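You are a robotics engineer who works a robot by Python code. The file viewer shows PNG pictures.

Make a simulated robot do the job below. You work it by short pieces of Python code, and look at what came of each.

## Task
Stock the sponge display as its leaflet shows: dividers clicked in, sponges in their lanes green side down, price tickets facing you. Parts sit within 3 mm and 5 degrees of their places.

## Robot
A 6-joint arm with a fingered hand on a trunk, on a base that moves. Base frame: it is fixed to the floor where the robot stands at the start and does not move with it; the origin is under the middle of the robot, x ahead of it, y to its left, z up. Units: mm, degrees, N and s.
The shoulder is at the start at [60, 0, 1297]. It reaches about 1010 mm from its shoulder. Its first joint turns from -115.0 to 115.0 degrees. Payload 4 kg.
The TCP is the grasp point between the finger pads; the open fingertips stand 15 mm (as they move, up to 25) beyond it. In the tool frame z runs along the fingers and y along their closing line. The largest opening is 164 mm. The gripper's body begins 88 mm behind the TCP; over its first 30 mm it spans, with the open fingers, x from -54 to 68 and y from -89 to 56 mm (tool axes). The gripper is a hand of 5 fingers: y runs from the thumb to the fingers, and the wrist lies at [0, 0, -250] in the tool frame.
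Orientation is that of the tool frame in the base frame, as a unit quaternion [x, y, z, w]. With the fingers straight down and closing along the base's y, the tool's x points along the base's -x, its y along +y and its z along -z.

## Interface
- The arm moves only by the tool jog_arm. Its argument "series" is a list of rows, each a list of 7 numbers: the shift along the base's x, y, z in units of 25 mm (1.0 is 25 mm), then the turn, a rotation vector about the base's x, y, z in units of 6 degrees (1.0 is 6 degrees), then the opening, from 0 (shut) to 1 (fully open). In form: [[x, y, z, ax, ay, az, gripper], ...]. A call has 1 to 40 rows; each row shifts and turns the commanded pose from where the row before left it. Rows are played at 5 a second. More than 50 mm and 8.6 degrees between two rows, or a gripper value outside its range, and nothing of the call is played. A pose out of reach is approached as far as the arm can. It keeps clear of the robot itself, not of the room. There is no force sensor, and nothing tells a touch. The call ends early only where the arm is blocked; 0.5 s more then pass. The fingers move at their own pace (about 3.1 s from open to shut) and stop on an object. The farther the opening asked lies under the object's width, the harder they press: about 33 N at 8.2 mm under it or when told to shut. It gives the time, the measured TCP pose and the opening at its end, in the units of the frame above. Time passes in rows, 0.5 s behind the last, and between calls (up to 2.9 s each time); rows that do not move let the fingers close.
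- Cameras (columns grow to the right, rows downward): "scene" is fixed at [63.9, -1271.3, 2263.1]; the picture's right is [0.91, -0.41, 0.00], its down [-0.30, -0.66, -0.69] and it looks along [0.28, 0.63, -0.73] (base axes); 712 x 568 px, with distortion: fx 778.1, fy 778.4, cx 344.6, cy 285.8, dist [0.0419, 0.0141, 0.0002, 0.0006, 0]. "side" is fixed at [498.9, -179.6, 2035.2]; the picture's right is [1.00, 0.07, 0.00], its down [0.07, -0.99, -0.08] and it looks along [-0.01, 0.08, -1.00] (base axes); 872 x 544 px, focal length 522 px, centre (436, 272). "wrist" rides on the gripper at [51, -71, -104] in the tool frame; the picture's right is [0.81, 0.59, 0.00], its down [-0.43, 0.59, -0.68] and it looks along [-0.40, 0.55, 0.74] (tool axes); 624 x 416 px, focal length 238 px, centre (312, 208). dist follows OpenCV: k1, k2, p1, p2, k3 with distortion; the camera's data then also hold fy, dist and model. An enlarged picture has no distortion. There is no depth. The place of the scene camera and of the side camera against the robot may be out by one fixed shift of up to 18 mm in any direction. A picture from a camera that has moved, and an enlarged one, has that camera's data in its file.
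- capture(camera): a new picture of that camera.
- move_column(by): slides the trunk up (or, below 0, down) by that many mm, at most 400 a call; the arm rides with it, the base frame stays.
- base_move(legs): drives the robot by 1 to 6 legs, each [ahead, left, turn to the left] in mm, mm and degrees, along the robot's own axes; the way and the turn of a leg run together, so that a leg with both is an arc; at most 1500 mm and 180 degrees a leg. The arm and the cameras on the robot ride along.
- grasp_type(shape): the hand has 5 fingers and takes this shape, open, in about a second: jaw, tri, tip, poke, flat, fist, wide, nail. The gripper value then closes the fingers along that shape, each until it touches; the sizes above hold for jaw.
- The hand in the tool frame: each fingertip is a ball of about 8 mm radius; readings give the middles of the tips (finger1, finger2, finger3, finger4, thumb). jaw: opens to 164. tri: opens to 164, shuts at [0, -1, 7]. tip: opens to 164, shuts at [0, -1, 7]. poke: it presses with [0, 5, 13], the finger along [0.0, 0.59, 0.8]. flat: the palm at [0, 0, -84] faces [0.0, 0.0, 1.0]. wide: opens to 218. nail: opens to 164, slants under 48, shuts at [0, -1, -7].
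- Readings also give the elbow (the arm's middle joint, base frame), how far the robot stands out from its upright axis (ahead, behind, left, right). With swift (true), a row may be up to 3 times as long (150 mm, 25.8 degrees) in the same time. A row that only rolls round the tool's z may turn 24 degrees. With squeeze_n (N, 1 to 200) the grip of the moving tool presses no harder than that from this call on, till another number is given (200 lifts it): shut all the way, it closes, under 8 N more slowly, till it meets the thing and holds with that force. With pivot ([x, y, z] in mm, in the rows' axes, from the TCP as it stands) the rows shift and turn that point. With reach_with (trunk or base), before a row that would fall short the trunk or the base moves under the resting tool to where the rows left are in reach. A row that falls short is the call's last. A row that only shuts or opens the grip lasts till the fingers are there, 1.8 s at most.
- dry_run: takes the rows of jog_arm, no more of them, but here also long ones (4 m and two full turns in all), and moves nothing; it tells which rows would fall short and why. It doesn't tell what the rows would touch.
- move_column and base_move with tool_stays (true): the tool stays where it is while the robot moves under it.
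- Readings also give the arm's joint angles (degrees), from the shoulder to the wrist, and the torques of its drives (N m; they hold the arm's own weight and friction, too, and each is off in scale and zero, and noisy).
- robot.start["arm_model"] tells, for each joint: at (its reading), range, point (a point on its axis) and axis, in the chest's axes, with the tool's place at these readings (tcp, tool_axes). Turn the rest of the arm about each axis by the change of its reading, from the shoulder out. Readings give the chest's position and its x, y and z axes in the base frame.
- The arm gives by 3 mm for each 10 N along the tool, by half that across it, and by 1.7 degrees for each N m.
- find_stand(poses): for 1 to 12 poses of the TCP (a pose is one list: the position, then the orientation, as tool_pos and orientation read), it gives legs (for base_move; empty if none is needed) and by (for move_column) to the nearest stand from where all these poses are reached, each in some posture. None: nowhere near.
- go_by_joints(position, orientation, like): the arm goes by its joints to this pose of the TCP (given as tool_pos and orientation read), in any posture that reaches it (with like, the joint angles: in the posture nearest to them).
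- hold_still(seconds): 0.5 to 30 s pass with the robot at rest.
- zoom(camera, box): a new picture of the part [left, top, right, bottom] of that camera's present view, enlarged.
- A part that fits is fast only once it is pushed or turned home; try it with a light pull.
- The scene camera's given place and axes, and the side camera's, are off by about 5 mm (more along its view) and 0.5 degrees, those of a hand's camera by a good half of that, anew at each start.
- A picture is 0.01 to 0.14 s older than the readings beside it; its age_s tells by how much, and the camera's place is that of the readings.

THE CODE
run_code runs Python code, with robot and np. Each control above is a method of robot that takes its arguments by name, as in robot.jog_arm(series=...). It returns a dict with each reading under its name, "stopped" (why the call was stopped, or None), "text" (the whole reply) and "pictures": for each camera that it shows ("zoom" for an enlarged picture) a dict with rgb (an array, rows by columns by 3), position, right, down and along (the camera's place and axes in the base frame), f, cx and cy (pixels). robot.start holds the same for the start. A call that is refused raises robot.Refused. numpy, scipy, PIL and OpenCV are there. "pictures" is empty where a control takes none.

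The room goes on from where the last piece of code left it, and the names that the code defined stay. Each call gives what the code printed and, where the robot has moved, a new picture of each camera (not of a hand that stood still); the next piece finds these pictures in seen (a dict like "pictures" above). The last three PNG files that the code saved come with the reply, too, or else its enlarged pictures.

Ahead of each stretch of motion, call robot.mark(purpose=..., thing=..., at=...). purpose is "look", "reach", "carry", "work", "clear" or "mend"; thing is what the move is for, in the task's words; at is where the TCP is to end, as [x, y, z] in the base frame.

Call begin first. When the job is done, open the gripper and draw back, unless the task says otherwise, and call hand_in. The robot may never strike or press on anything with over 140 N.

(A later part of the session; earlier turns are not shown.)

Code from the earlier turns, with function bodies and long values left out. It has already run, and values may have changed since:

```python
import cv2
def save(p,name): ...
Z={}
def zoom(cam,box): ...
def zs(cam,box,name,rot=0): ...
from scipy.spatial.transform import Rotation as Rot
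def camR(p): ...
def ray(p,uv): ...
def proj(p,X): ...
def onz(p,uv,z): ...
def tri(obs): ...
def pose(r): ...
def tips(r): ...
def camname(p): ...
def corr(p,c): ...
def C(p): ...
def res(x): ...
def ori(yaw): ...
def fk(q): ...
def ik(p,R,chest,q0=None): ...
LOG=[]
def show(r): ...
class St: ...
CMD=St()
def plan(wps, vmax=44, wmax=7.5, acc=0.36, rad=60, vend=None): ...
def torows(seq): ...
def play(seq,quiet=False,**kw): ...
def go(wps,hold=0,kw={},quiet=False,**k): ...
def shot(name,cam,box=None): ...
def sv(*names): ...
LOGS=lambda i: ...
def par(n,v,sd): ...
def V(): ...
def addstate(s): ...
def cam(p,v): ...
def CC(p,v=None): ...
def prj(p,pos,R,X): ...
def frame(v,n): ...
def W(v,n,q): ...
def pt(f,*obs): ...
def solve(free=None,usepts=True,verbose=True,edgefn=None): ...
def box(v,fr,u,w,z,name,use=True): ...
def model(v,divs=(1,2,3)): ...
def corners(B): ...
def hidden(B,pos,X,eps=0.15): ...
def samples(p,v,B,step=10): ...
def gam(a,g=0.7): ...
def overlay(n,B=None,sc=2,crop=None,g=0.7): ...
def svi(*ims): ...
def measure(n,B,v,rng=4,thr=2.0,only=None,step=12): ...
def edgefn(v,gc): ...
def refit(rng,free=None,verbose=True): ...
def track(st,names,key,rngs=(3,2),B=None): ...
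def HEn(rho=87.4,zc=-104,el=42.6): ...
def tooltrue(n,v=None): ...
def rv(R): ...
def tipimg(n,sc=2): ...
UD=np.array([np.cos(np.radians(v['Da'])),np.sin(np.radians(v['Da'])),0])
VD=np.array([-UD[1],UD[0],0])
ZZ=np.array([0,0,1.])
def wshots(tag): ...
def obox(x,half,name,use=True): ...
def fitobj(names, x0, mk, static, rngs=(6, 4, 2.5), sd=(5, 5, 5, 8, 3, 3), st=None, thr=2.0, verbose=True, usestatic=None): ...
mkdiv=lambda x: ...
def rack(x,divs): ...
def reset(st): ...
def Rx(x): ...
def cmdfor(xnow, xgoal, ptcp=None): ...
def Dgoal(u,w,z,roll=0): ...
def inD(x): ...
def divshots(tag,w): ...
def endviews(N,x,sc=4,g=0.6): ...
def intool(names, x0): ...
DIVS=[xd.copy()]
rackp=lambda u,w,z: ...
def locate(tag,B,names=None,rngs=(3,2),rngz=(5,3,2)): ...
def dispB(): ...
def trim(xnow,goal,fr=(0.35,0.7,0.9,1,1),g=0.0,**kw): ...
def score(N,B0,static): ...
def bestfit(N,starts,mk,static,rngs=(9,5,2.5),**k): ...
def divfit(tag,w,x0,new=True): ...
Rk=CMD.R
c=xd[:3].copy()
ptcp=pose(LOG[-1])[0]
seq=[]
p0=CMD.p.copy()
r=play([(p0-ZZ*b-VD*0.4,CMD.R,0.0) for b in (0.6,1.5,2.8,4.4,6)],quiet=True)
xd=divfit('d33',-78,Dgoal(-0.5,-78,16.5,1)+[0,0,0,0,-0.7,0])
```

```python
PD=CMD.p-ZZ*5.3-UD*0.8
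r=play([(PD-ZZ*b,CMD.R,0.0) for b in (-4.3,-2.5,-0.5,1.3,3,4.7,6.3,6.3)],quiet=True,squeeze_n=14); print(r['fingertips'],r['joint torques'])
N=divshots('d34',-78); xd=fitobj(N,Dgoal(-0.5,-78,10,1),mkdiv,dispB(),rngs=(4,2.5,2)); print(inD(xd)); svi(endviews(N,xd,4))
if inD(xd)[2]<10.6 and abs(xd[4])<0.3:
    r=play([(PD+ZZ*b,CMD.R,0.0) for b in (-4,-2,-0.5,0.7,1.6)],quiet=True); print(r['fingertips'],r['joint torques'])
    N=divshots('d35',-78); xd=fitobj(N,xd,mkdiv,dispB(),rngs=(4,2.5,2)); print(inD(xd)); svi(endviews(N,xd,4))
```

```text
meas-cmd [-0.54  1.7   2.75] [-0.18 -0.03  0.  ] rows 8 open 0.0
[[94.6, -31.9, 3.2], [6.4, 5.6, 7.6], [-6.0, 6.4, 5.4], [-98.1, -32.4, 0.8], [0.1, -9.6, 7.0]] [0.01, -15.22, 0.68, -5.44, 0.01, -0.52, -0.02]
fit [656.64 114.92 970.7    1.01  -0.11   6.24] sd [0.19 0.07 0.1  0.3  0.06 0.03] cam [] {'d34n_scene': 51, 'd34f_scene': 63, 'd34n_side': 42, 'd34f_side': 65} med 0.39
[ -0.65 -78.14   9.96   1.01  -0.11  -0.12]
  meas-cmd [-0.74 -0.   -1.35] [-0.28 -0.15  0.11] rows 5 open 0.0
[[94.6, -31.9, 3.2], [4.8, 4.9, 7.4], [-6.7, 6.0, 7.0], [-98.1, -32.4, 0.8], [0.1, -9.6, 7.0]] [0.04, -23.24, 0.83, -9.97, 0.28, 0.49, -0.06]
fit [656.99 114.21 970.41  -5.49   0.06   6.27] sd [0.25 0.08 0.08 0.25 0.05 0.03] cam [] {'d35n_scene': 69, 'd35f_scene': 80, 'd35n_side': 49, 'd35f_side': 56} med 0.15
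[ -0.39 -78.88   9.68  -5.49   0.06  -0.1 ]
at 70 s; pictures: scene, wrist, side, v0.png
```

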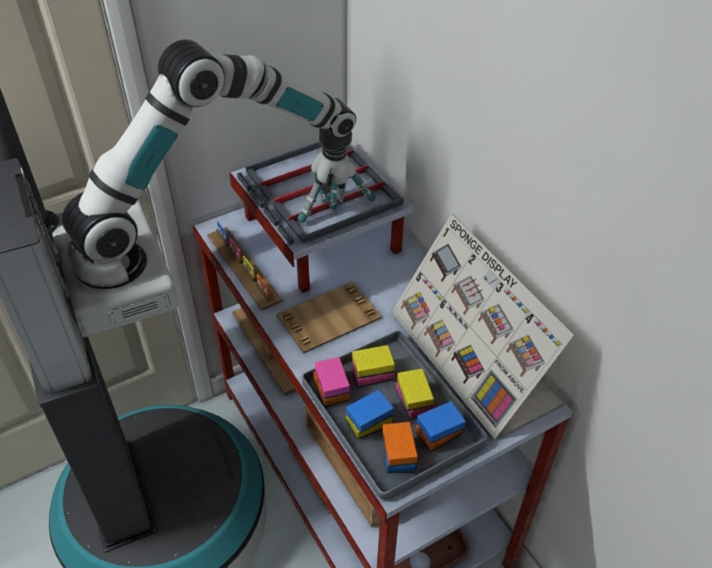

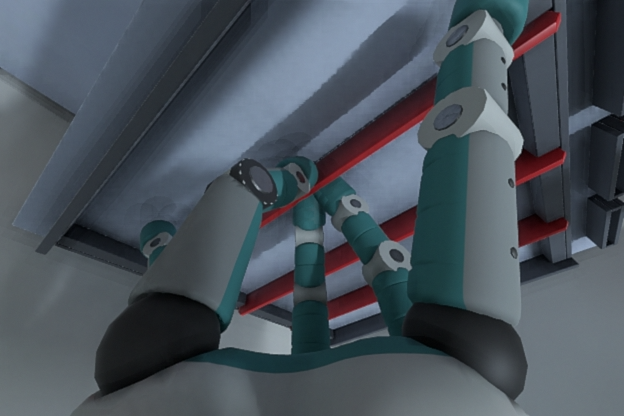

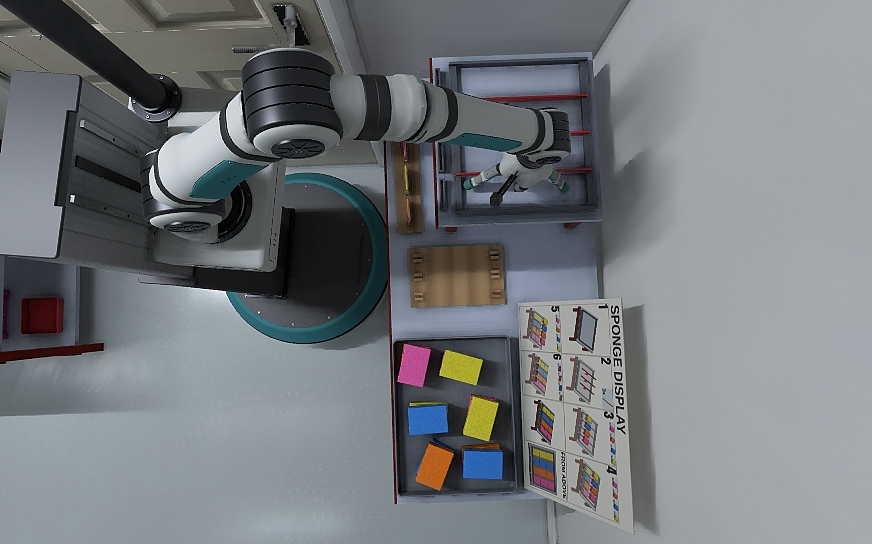

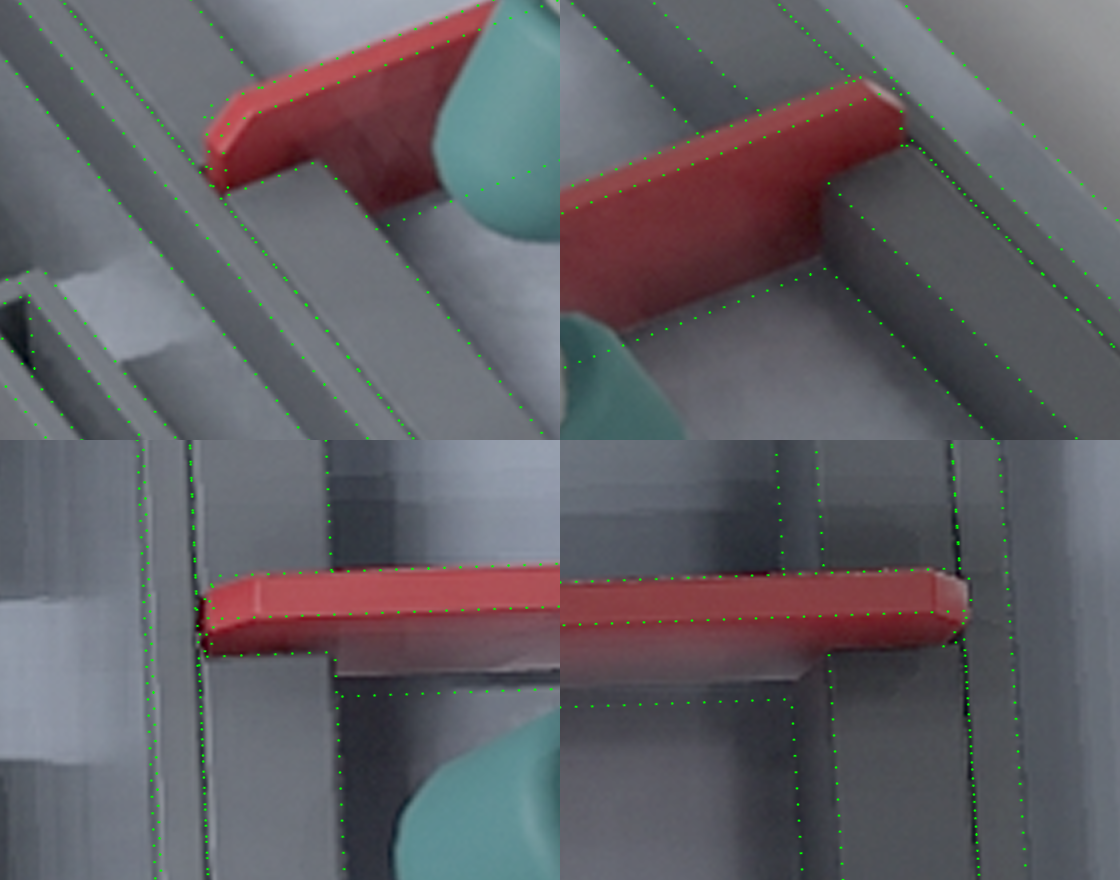

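```python
x35=fitobj(N,Dgoal(-0.6,-78.1,10.3,1.5),mkdiv,dispB(),rngs=(2.5,2),sd=(5,5,5,0.2,3,3)); print(inD(x35))
ims=[]
for c in ('scene','side'):
    row=[]
    for e,u in (('n',-125),('f',125)):
        cc=proj(CC(f'd35{e}_{c}'),W(V(),'D',[u,-78,12]))[0].astype(int)
        for t in ('d34','d35'):
            row.append(cv2.resize(gam(Z[f'{t}{e}_{c}']['rgb'][cc[1]-45:cc[1]+45,cc[0]-45:cc[0]+45],0.6),None,fx=4,fy=4,interpolation=cv2.INTER_CUBIC))
    ims.append(np.hstack(row))
svi(np.vstack(ims))
```

```text
fit [656.74 115.05 970.79   0.71   0.05   6.26] sd [0.18 0.08 0.09 0.26 0.06 0.03] cam [] {'d35n_scene': 65, 'd35f_scene': 78, 'd35n_side': 51, 'd35f_side': 63} med 0.38
[ -0.54 -78.02  10.05   0.71   0.05  -0.1 ]
at 70 s; pictures: v0.png
```

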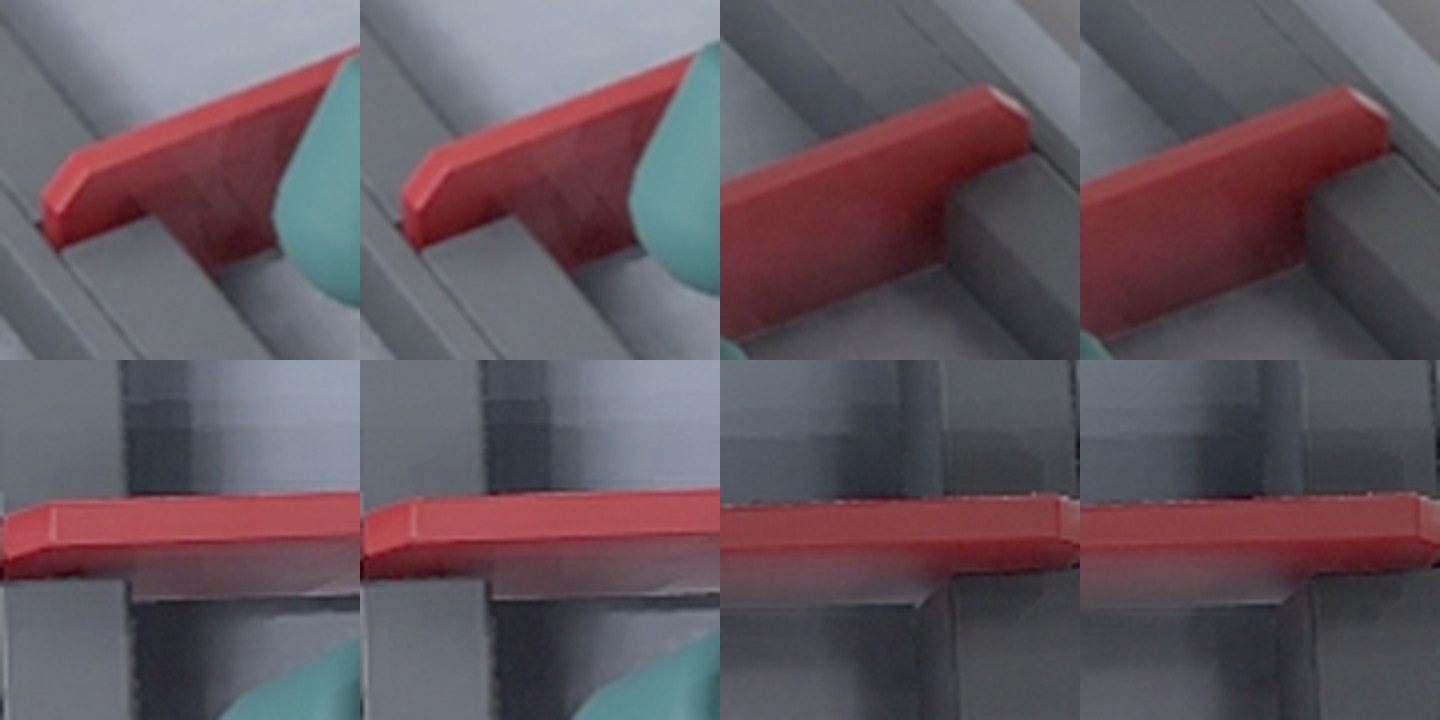

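```python
DIVS.append(x35.copy())
shot('tA_t','side',[385,335,530,425]); shot('tB_t','side',[385,410,530,500])
shot('tA_s','scene',[305,335,440,443]); shot('tB_s','scene',[335,380,470,488])
TN=['tA_t','tB_t','tA_s','tB_s']
lt=CC('leaf_t')
tops={'A':[(53,117),(112,126),(94,211),(39,200)],'B':[(145,129),(225,153),(210,208),(130,185)],'C':[(62,253),(147,249),(149,310),(64,316)],
      'D':[(202,232),(259,243),(239,329),(182,315)],'E':[(109,329),(162,351),(131,436),(78,411)],'F':[(183,345),(268,348),(267,412),(181,408)]}
SP={}
for k,c in tops.items():
    P=np.array([onz(lt,uv,866) for uv in c]); e=[P[1]-P[0]+P[2]-P[3],P[3]-P[0]+P[2]-P[1]]; e.sort(key=np.linalg.norm)
    yaw=(np.degrees(np.arctan2(e[1][1],e[1][0]))+90)%180-90
    print(k,P.mean(0),[np.linalg.norm(q)/2 for q in e],yaw); SP[k]=np.r_[P.mean(0)-[0,0,15],0,0,yaw]
SH=[42.5,30,15]
def mksp(x,h=None): return [obox(x,h or SH,'sp')]
B=[obox(x,SH,k) for k,x in SP.items()]
svi(np.hstack([overlay(n,B,sc=1) for n in TN[:2]]),np.hstack([overlay(n,B,sc=1) for n in TN[2:]]))
```

```text
A [ 458.13 -303.15  866.  ] [np.float64(58.53203623300454), np.float64(85.49481877815312)] 83.47427485452778
B [ 562.33 -300.85  866.  ] [np.float64(57.554855044200536), np.float64(84.1141476415306)] -12.025462270224565
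C [ 498.11 -418.14  866.  ] [np.float64(61.033187632054414), np.float64(85.37851259270487)] 7.487978770054838
D [ 612.99 -407.45  866.  ] [np.float64(58.39872437873675), np.float64(85.68105161590961)] 80.25429683630995
E [ 519.76 -514.23  866.  ] [np.float64(57.508538677655416), np.float64(86.71193110530596)] 73.3378326605166
F [ 623.58 -503.28  866.  ] [np.float64(61.68630447397772), np.float64(85.22513333867997)] 1.903410261859122
at 70 s; pictures: v0.png, v1.png
```

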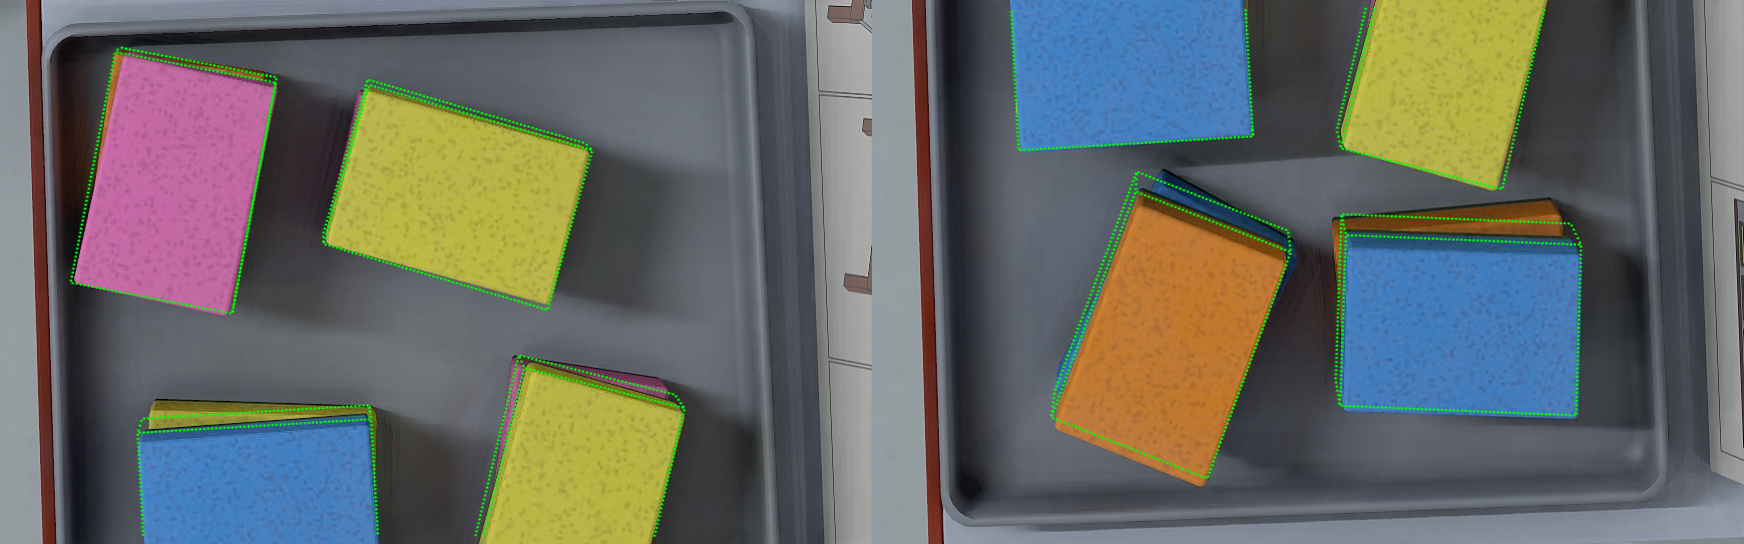

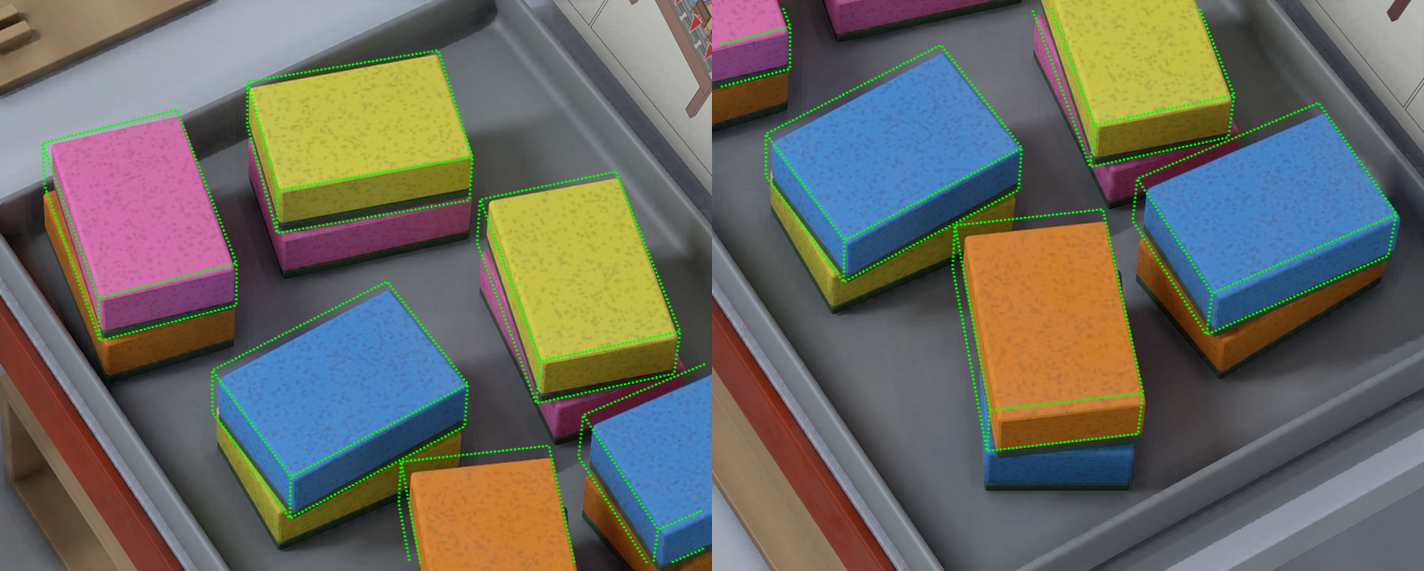

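```python
KS=list('ABCDEF')
def spb(c,z0,yaw,dims,name,rp=(0,0)):
    a,b,H,g=dims; o=obox([c[0],c[1],z0,rp[0],rp[1],yaw],(1,1,1),name)
    return [dict(o,lo=np.array([-a,-b,g]),hi=np.array([a,b,H])),dict(o,lo=np.array([-a,-b,0]),hi=np.array([a,b,g]),name=name+'g')]
def mktops(x):
    B=[]
    for i,k in enumerate(KS): B+=spb(x[5+3*i:7+3*i],x[4],x[7+3*i],x[:4],k)
    return B
d0={'A':(1,-1),'B':(0,-1),'C':(0,-1.5),'D':(1,-1),'E':(1,-3),'F':(1,-2)}
x0=np.r_[42,28,29,5,835,np.concatenate([[SP[k][0]+d0[k][0],SP[k][1]+d0[k][1],SP[k][5]] for k in KS])]
xt=fitobj(TN,x0,mktops,dispB(),rngs=(10,7,5,3,2),sd=[3]*23)
def mkbots(x):
    B=[]
    for i,k in enumerate(KS): B+=spb(x[1+3*i:3+3*i],x[0],x[3+3*i],xt[:4],k+'2')
    return B
dy={'A':(-1,1,1),'B':(-1,-1,1),'C':(2,1,-5),'D':(0,0,5),'E':(-1,-1,-6),'F':(-1,1,7)}
xb0=np.r_[xt[4]-xt[2],np.concatenate([xt[5+3*i:8+3*i]+dy[k] for i,k in enumerate(KS)])]
xbt=fitobj(TN,xb0,mkbots,mktops(xt),rngs=(10,7,5,3,2),sd=[.5]+[3]*18)
B=mktops(xt)+mkbots(xbt)
svi(np.hstack([overlay(n,B,sc=1) for n in TN[:2]]),np.hstack([overlay(n,B,sc=1) for n in TN[2:]]))
```

```text
fit [  42.38   28.9    27.16    5.53  836.66  459.06 -304.38   81.88  562.61 -301.26  -11.02  498.42 -420.1     8.42  613.86 -408.81   78.57  520.18 -518.82
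   73.11  624.93 -506.67    2.43] sd [0.02 0.01 0.08 0.07 0.07 0.04 0.03 0.07 0.04 0.03 0.07 0.04 0.03 0.05 0.03 0.03 0.05 0.03 0.03 0.06 0.04 0.03 0.06] cam [] {'tA_t': 328, 'tB_t': 367, 'tA_s': 611, 'tB_s': 535} med 0.27
fit [ 806.56  457.14 -302.73   85.93  562.29 -303.14  -10.1   498.29 -418.16    2.37  615.97 -409.18   85.66  522.27 -519.75   66.31  624.74 -504.79    9.48] sd [0.05 0.04 0.08 0.09 0.08 0.07 0.19 0.04 0.04 0.07 0.04 0.06 0.07 0.06 0.05 0.1  0.05 0.04 0.07] cam [] {'tA_t': 172, 'tB_t': 155, 'tA_s': 311, 'tB_s': 348} med 0.27
at 70 s; pictures: v0.png, v1.png
```

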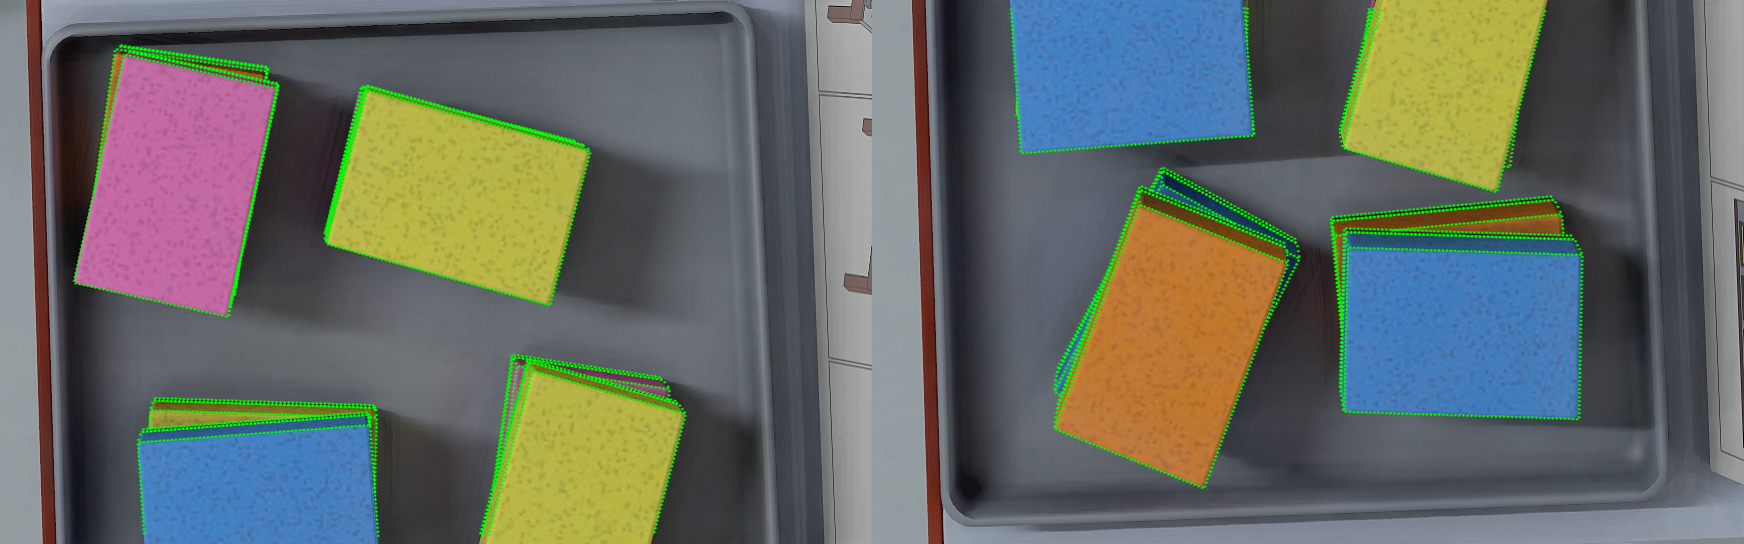

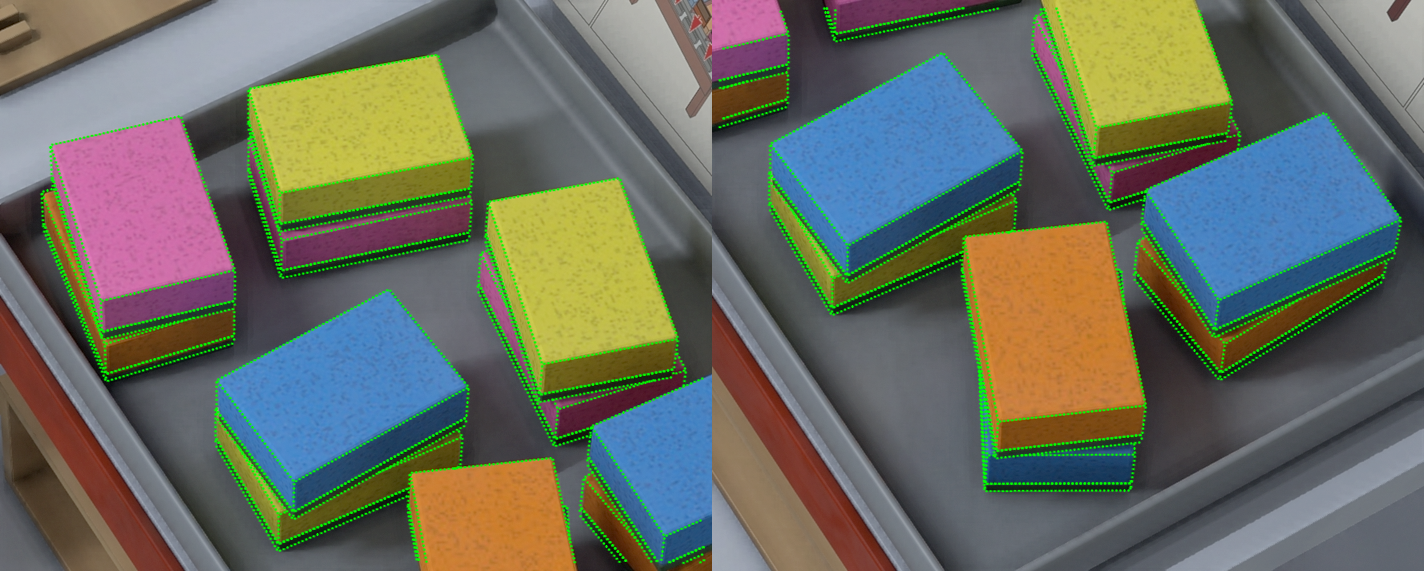

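```python
# room corner: a vertical line in both fixed cameras
shot('cor_t','side',[560,0,680,75]); shot('cor_s','scene',[300,60,400,140]); shot('rim_s','scene',[295,350,375,414]); shot('rim_t','side',[385,335,457,380])
shot('wall_t','side',[520,480,620,543]); shot('wall_s','scene',[480,440,640,568])
svi(np.hstack([gam(Z['cor_t']['rgb'][:540]),gam(Z['cor_s']['rgb'][:540])]),np.hstack([gam(Z['rim_t']['rgb'][:540]),gam(Z['rim_s']['rgb'][:540])]),np.hstack([gam(Z['wall_t']['rgb'][:540]),gam(Z['wall_s']['rgb'][:540])]))
print([Z[n]['rgb'].shape for n in ('cor_t','cor_s','rim_t','rim_s','wall_t','wall_s')])
```

```text
[(544, 872, 3), (571, 712, 3), (544, 872, 3), (571, 712, 3), (544, 872, 3), (571, 712, 3)]
at 70 s; pictures: v0.png, v1.png, v2.png
```

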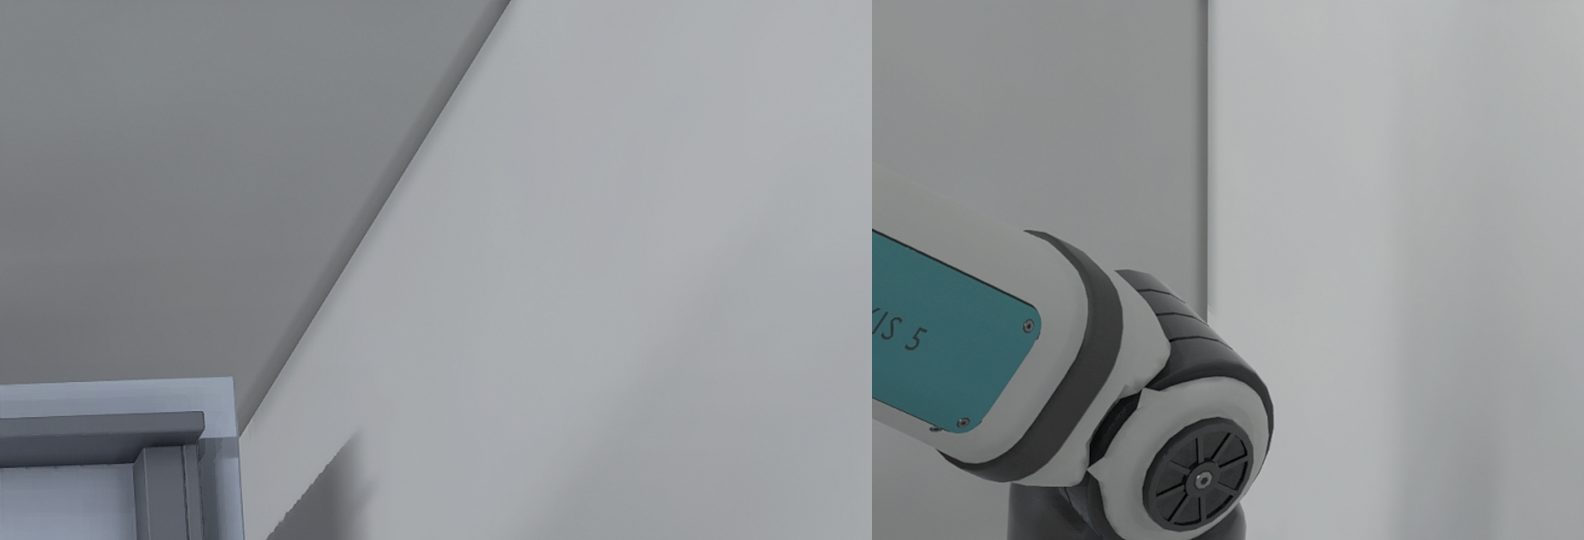

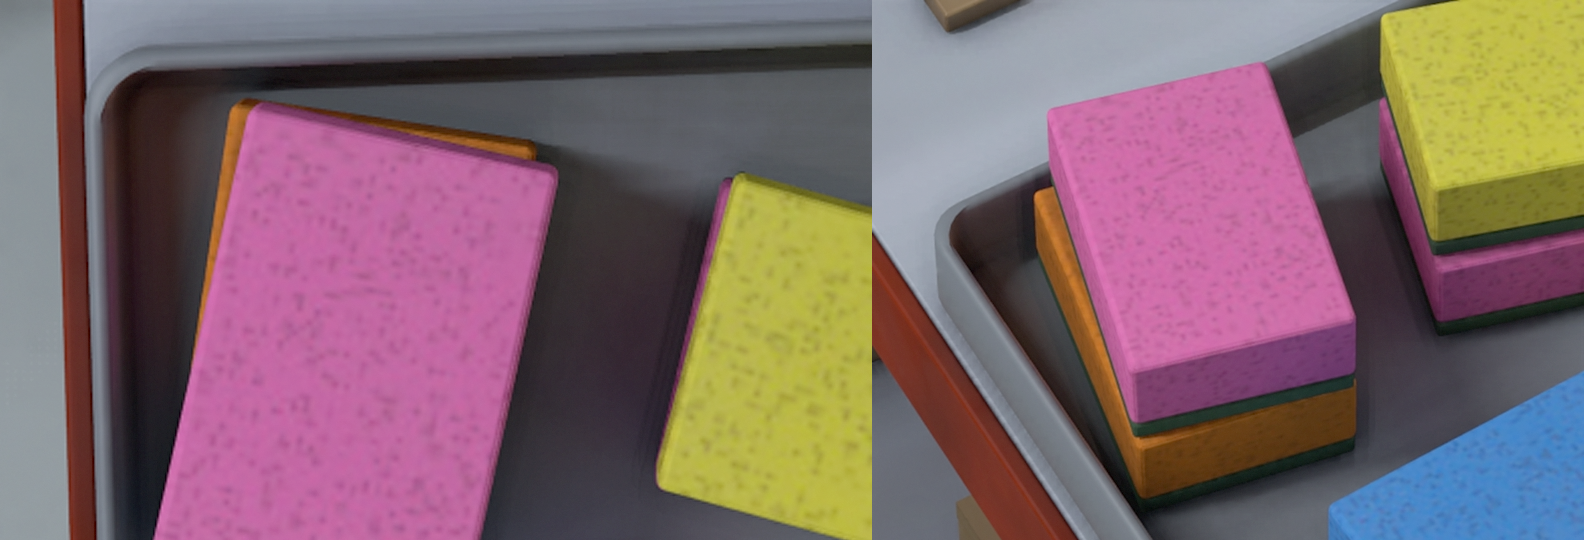

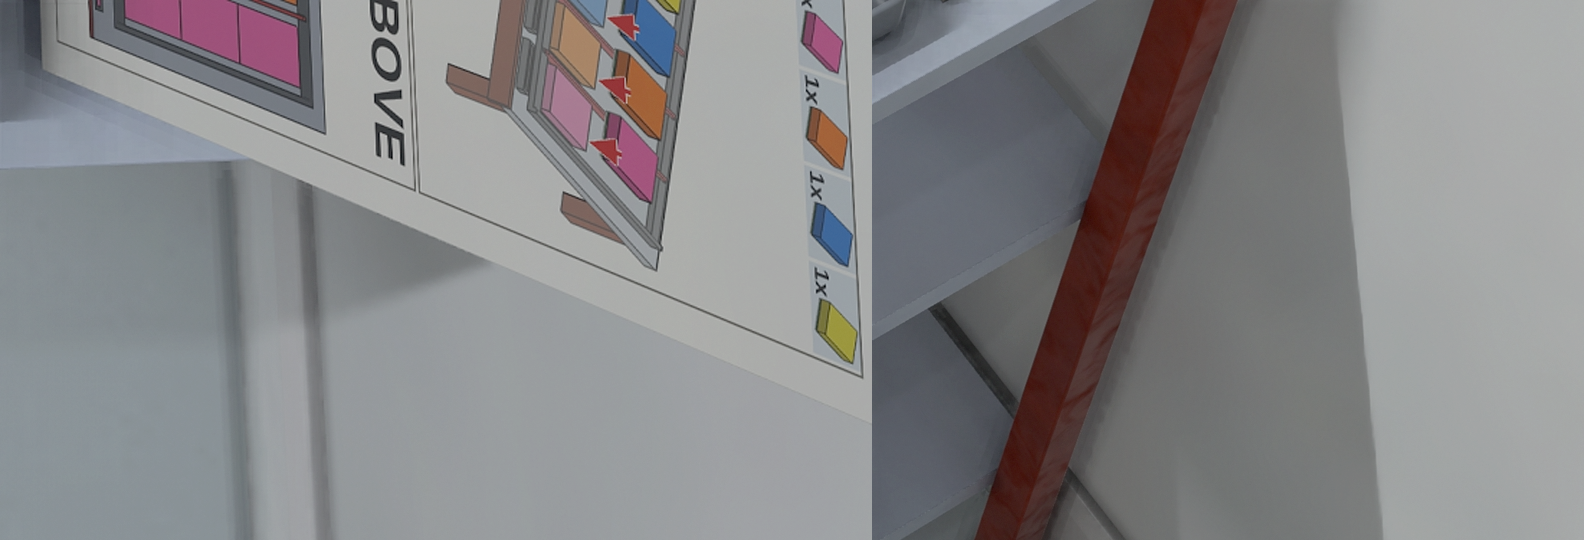

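```python
o1,d1=ray(CC('cor_t'),(510,0));o2,d2=ray(CC('cor_s'),(337,100)); t=np.linalg.solve(np.c_[d1[:2],-d2[:2]],(o2-o1)[:2]); cor=o1+d1*t[0]; print('corner',cor,inD(np.r_[cor,0,0,0])[:2])
o1,d1=ray(CC('cor_t'),(241,432)); t=np.linalg.solve(np.c_[d1[:2],-d2[:2]],(o2-o1)[:2]); print(o1+d1*t[0])
print('wall foot',[inD(np.r_[onz(CC('wall_t'),uv,0),0,0,0])[:2] for uv in ((235,200),(250,530))],[inD(np.r_[onz(CC('wall_t'),uv,100),0,0,0])[:2] for uv in ((313,200),(330,530))])
def line2(pa,a,pb,b):
    o,d0=ray(pb,b[0]);_,d1=ray(pb,b[1]);n=np.cross(d0,d1);out=[]
    for uv in a:
        oo,d=ray(pa,uv); out.append(oo+d*((o-oo)@n)/(d@n))
    return np.array(out)
print('near rim inner',line2(CC('rim_t'),[(103,140),(119,540)],CC('rim_s'),[(80,245),(275,540)]))
print('left rim inner',line2(CC('rim_t'),[(160,68),(870,44)],CC('rim_s'),[(400,72),(508,22)]))
for uv in [(722,22),(757,400)]: print(onz(CC('tA_t'),uv,833))
for uv in [(1650-872,480),(1000-872,512)]: print(onz(CC('tB_t'),uv,833))
print(tri([(CC('leaf_t'),(527,18)),(CC('leaf_s'),(278,21))]),tri([(CC('leaf_t'),(553,531)),(CC('leaf_s'),(566,309))]),tri([(CC('leaf_t'),(301,29)),(CC('leaf_s'),(137,255))]),tri([(CC('leaf_t'),(315,430)),(CC('leaf_s'),(375,553))]))
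```

```text
corner [ 838.1   461.05 1035.62] [218.06 245.74]
[840.75 466.99 780.32]
wall foot [array([  198.2 , -1087.17]), array([  197.09, -1225.82])] [array([  211.27, -1052.54]), array([  210.86, -1184.38])]
near rim inner [[ 407.47 -268.56  830.72]
 [ 416.1  -342.85  826.86]]
left rim inner [[ 416.93 -254.52  828.14]
 [ 550.13 -240.2   829.43]]
[ 659.05 -231.58  833.  ]
[ 680.9  -370.83  833.  ]
[ 700.53 -562.83  833.  ]
[ 462.   -591.79  833.  ]
(array([ 837.6 , -133.85, 1064.47]), [0.2, 0.2]) (array([ 877.65, -550.92, 1064.92]), [0.1, 0.1]) (array([ 688.32, -149.47,  806.61]), [0.9, 0.9]) (array([ 725.99, -564.07,  808.91]), [1.0, 1.0])
at 70 s; pictures: none, as the robot has not moved
```

```python
DIM=xt[:4].copy()
TRAY={k:np.r_[xt[5+3*i:7+3*i],xt[4],xt[7+3*i]] for i,k in enumerate(KS)}
TRAY.update({k+'2':np.r_[xbt[1+3*i:3+3*i],808.5,xbt[3+3*i]] for i,k in enumerate(KS)})
COL=dict(A='pink',B='yellow',C='blue',D='yellow',E='orange',F='blue',A2='orange',B2='pink',C2='yellow',D2='pink',E2='blue',F2='orange')
LANE=dict(yellow=117,blue=39,orange=-39,pink=-117)
PLACED={}
def trayB(skip=()): return [b for k,x in TRAY.items() if k not in skip for b in spb(x[:2],x[2],x[3],DIM,k)]
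def placedB(): return [b for k,x in PLACED.items() for b in spb(x[:2],x[2],x[5],DIM,'P'+k,x[3:5])]
def grasp_pose(k,yaw,depth=6,along=0,side=3.7):
    x=TRAY[k]; e1=np.array([np.cos(np.radians(yaw)),np.sin(np.radians(yaw)),0]); e2=np.array([-e1[1],e1[0],0])
    return np.r_[x[:2],x[2]+27.5-depth+7]+e2*side+e1*along,ori(yaw)
robot.mark(purpose='clear',thing='divider',at=[float(x) for x in PD+ZZ*60])
pn=PD-ZZ*1.0
r=play([(pn,CMD.R,14/164),(pn+ZZ*1,CMD.R,20/164),(pn+ZZ*6,CMD.R,26/164),(pn+ZZ*18,CMD.R,26/164)],quiet=True)
gp,gR=grasp_pose('A',TRAY['A'][3]-180); print(gp)
robot.mark(purpose='reach',thing='pink sponge',at=[float(x) for x in gp])
r=go([(pn+[-8,-20,60],None,78),([530,-150,1040],ori(-45),78),([gp[0]+3,gp[1]+10,975],gR,78),(gp+[2,1.5,32],gR,78)],rad=[40,70,50],vmax=42,wmax=8,acc=0.36,vend=0.25,kw=dict(squeeze_n=200))
st=wshots('w36'); pt_,Rt_=locate('w36',trayB(),rngs=(5,3,2))
svi(overlay('w36',trayB()),np.hstack([overlay('w36'+k,trayB(),sc=1) for k in 'ab']))
```

```text
meas-cmd [-1.24  0.9  -1.25] [-0.28 -0.15  0.11] rows 4 open 26.6
[ 462.72 -304.91  865.16]
t 75.8 pos [ 464.  -305.   896.3] rot [ -0.13   0.13 -98.11] open 78.0 stopped None
  tips [[112.7, -37.2, -10.7], [28.3, 38.6, 6.2], [-28.0, 37.9, 6.6], [-109.4, -35.1, -7.4], [-0.3, -47.5, 6.8]]
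  q [36.7, 35.2, 0.0, 113.8, -0.1, 31.0, -28.5] tau [0.46, -17.35, 0.8, -5.84, -0.01, 0.08, -0.1] chest [22.1, -20.1, 1207.9]
  meas-cmd [-0.72 -1.59 -0.86] [0.01 0.16 0.01] rows 19 open 78.0
cam corr [ 0.93 -0.2  -2.1   0.04 -0.03  0.19] n 688 med 0.59 true-cmd [ 0.1  -4.32 -2.28] [-0.09  0.23  0.13]
at 76 s; pictures: scene, wrist, side, v0.png, v1.png
```

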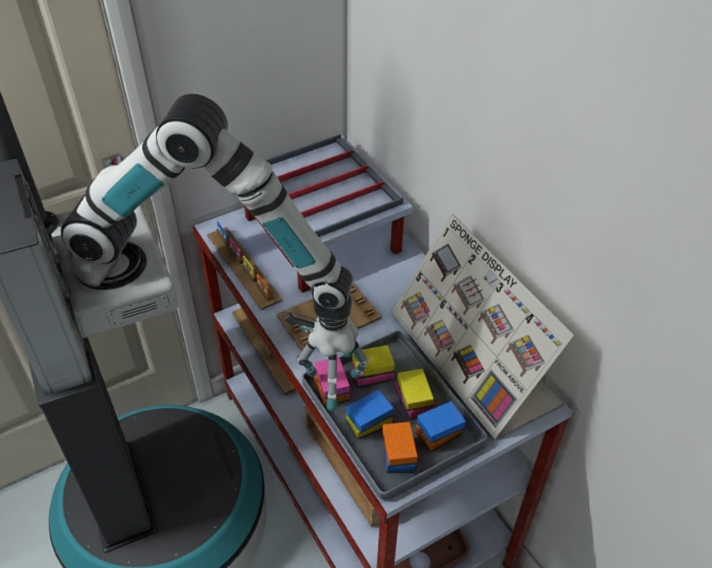

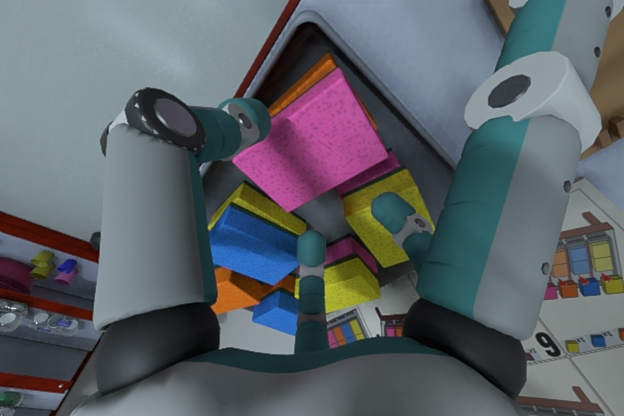

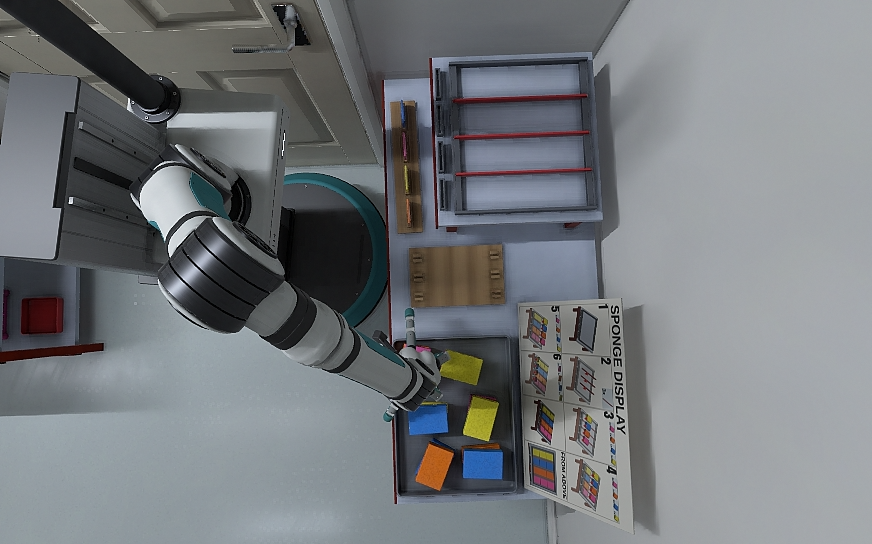

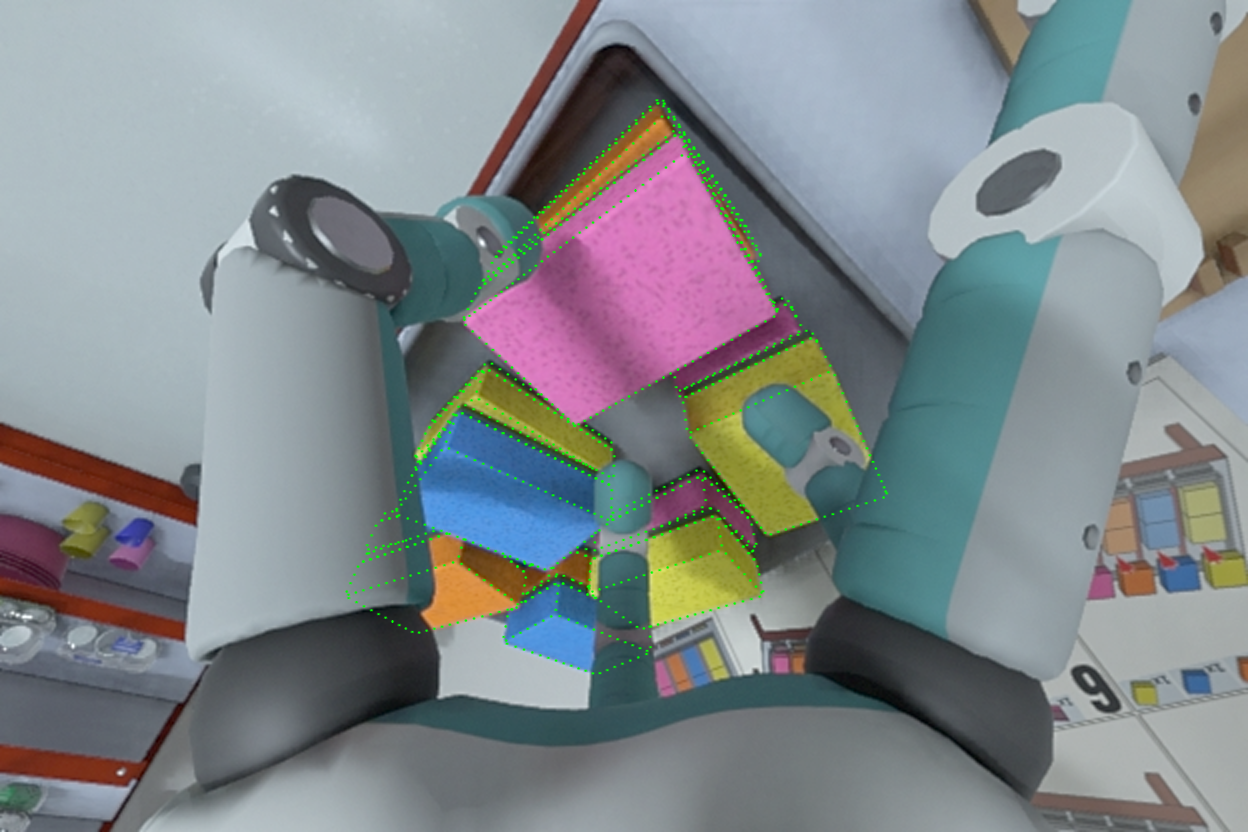

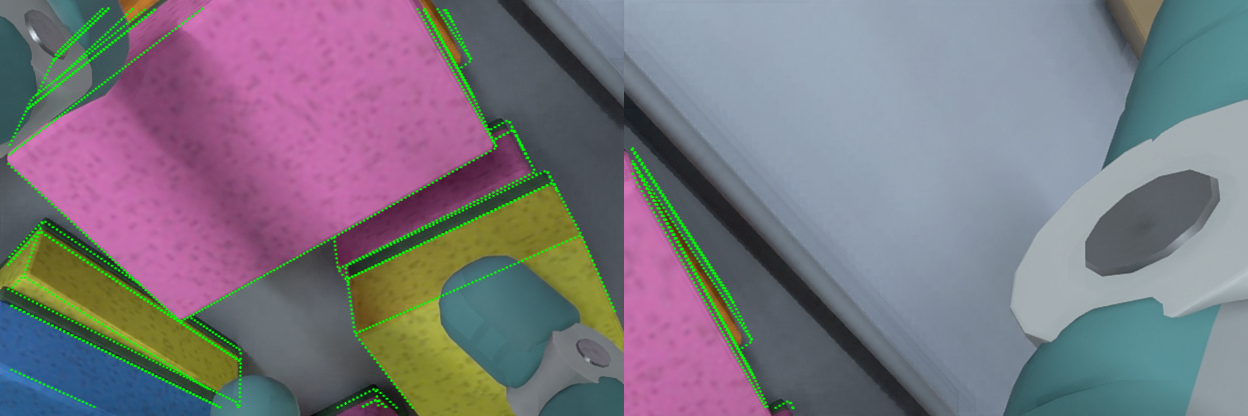

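```python
off=pt_-CMD.p
seq=plan([(gp-off+ZZ*14,gR,76),(gp-off,gR,76)],vmax=14,acc=0.45,rad=8)
seq+=[(seq[-1][0],seq[-1][1],57/164)]*2
r=play(seq)
st=wshots('w37')
```

```text
t 79.2 pos [ 461.  -301.9  865.7] rot [ -0.13   0.13 -98.35] open 50.8 stopped None
  tips [[102.6, -32.9, -2.0], [18.2, 27.2, 5.5], [-18.9, 26.6, 5.3], [-97.8, -31.6, 0.8], [-0.3, -31.6, 6.2]]
  q [36.6, 38.8, 0.0, 113.7, -0.2, 27.6, -28.1] tau [0.29, -18.27, 0.81, -5.12, -0.07, 0.07, -0.01] chest [22.2, -20.2, 1207.9]
  meas-cmd [-1.62 -1.31 -1.75] [ 0.01  0.16 -0.23] rows 6 open 50.8
at 79 s; pictures: scene, wrist, side, 285_zoom.png, 286_zoom.png, 287_zoom.png
```

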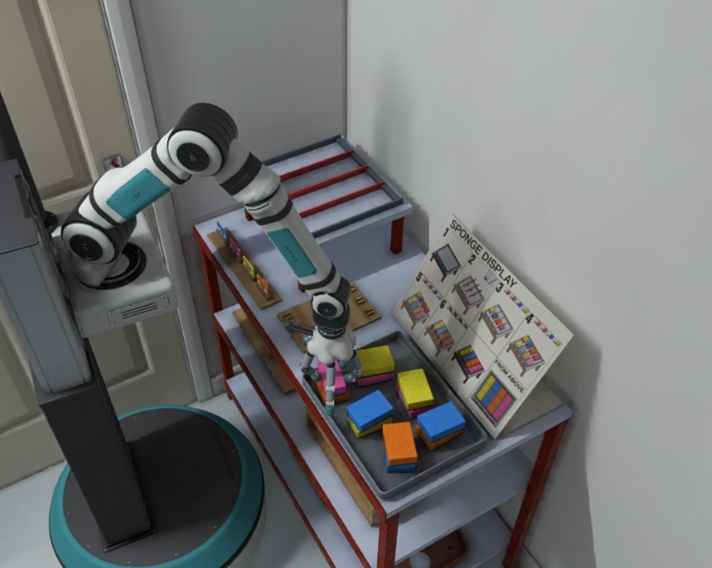

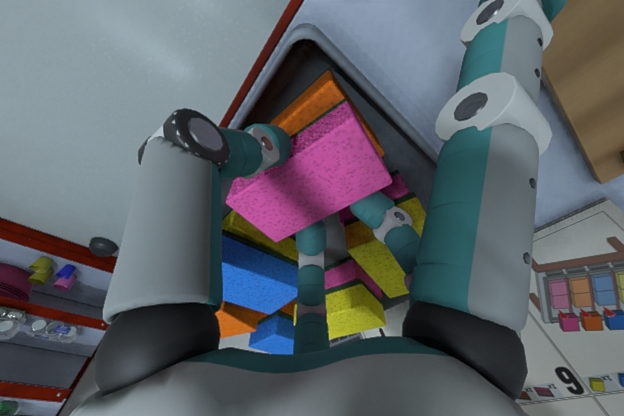

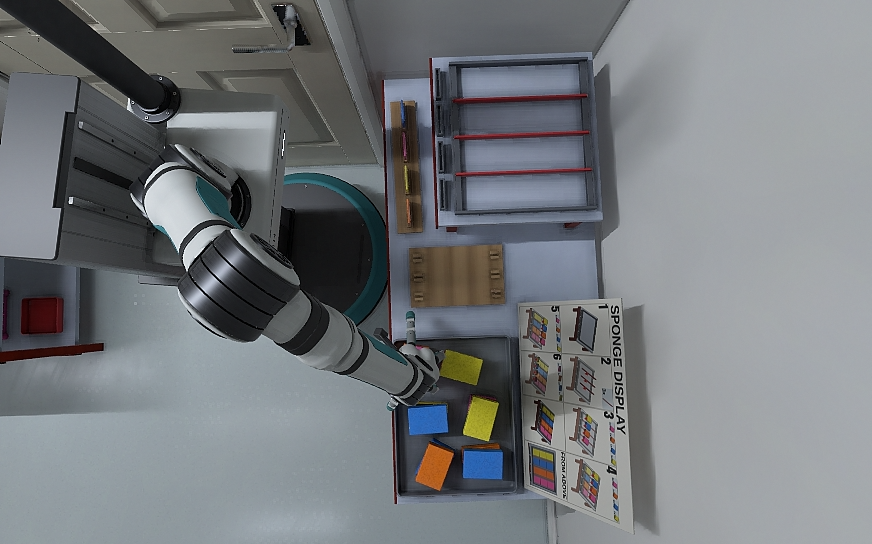

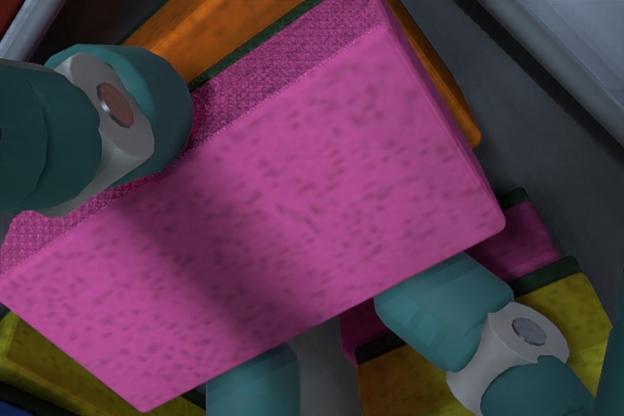

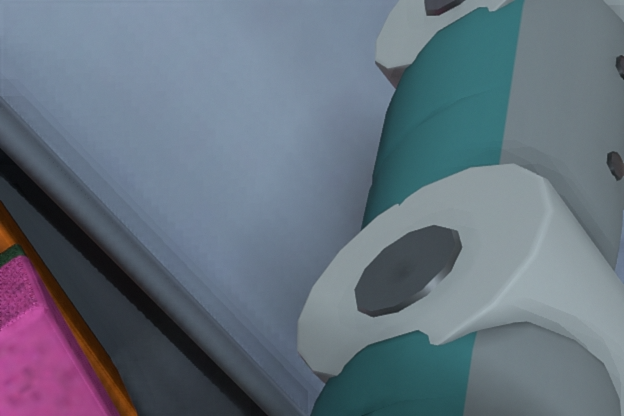

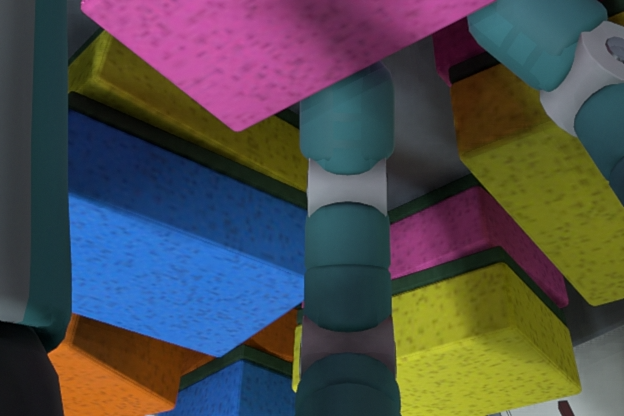

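```python
def mkheld(x): return spb(x[:2],x[2],x[5],DIM,'held',x[3:5])
shot('w37d','wrist',[200,60,420,250]); shot('s37','scene',[295,340,385,412]); shot('t37','side',[385,320,480,380])
x0=np.r_[TRAY['A'][:3],0,0,TRAY['A'][3]]
pt_,Rt_=locate('w37',trayB(('A',)),names=['w37c','w37d'],rngs=(5,3,2))
xs=bestfit(['w37d','w37a','s37'],[x0+[0,0,z,rr,0,0] for z in (0,3,6) for rr in (-6,0,6)],mkheld,trayB(('A',)),rngs=(14,9,5,2.5),sd=(5,5,5,8,5,3))
print(xs-x0,'in tool',Rt_.inv().apply(xs[:3]-pt_))
B=mkheld(xs)+trayB(('A',))
svi(overlay('w37d',B),overlay('s37',B,sc=1))
```

```text
cam corr [1.98 0.71 0.25 0.18 0.03 0.01] n 394 med 0.52 true-cmd [-1.19 -2.4  -0.59] [-0.07  0.44 -0.28]
scores [184, 181, 163, 122, 113, 94, 88, 86, 85]
fit [ 464.05 -304.88  837.22    0.19    0.74   81.1 ] sd [0.05 0.04 0.11 0.07 0.12 0.07] cam [] {'w37d': 94, 'w37a': 99, 's37': 65} med 0.26
[ 5.   -0.5   0.55  0.19  0.74 -0.78] in tool [-1.61  3.05 29.61]
at 79 s; pictures: v0.png, v1.png
```

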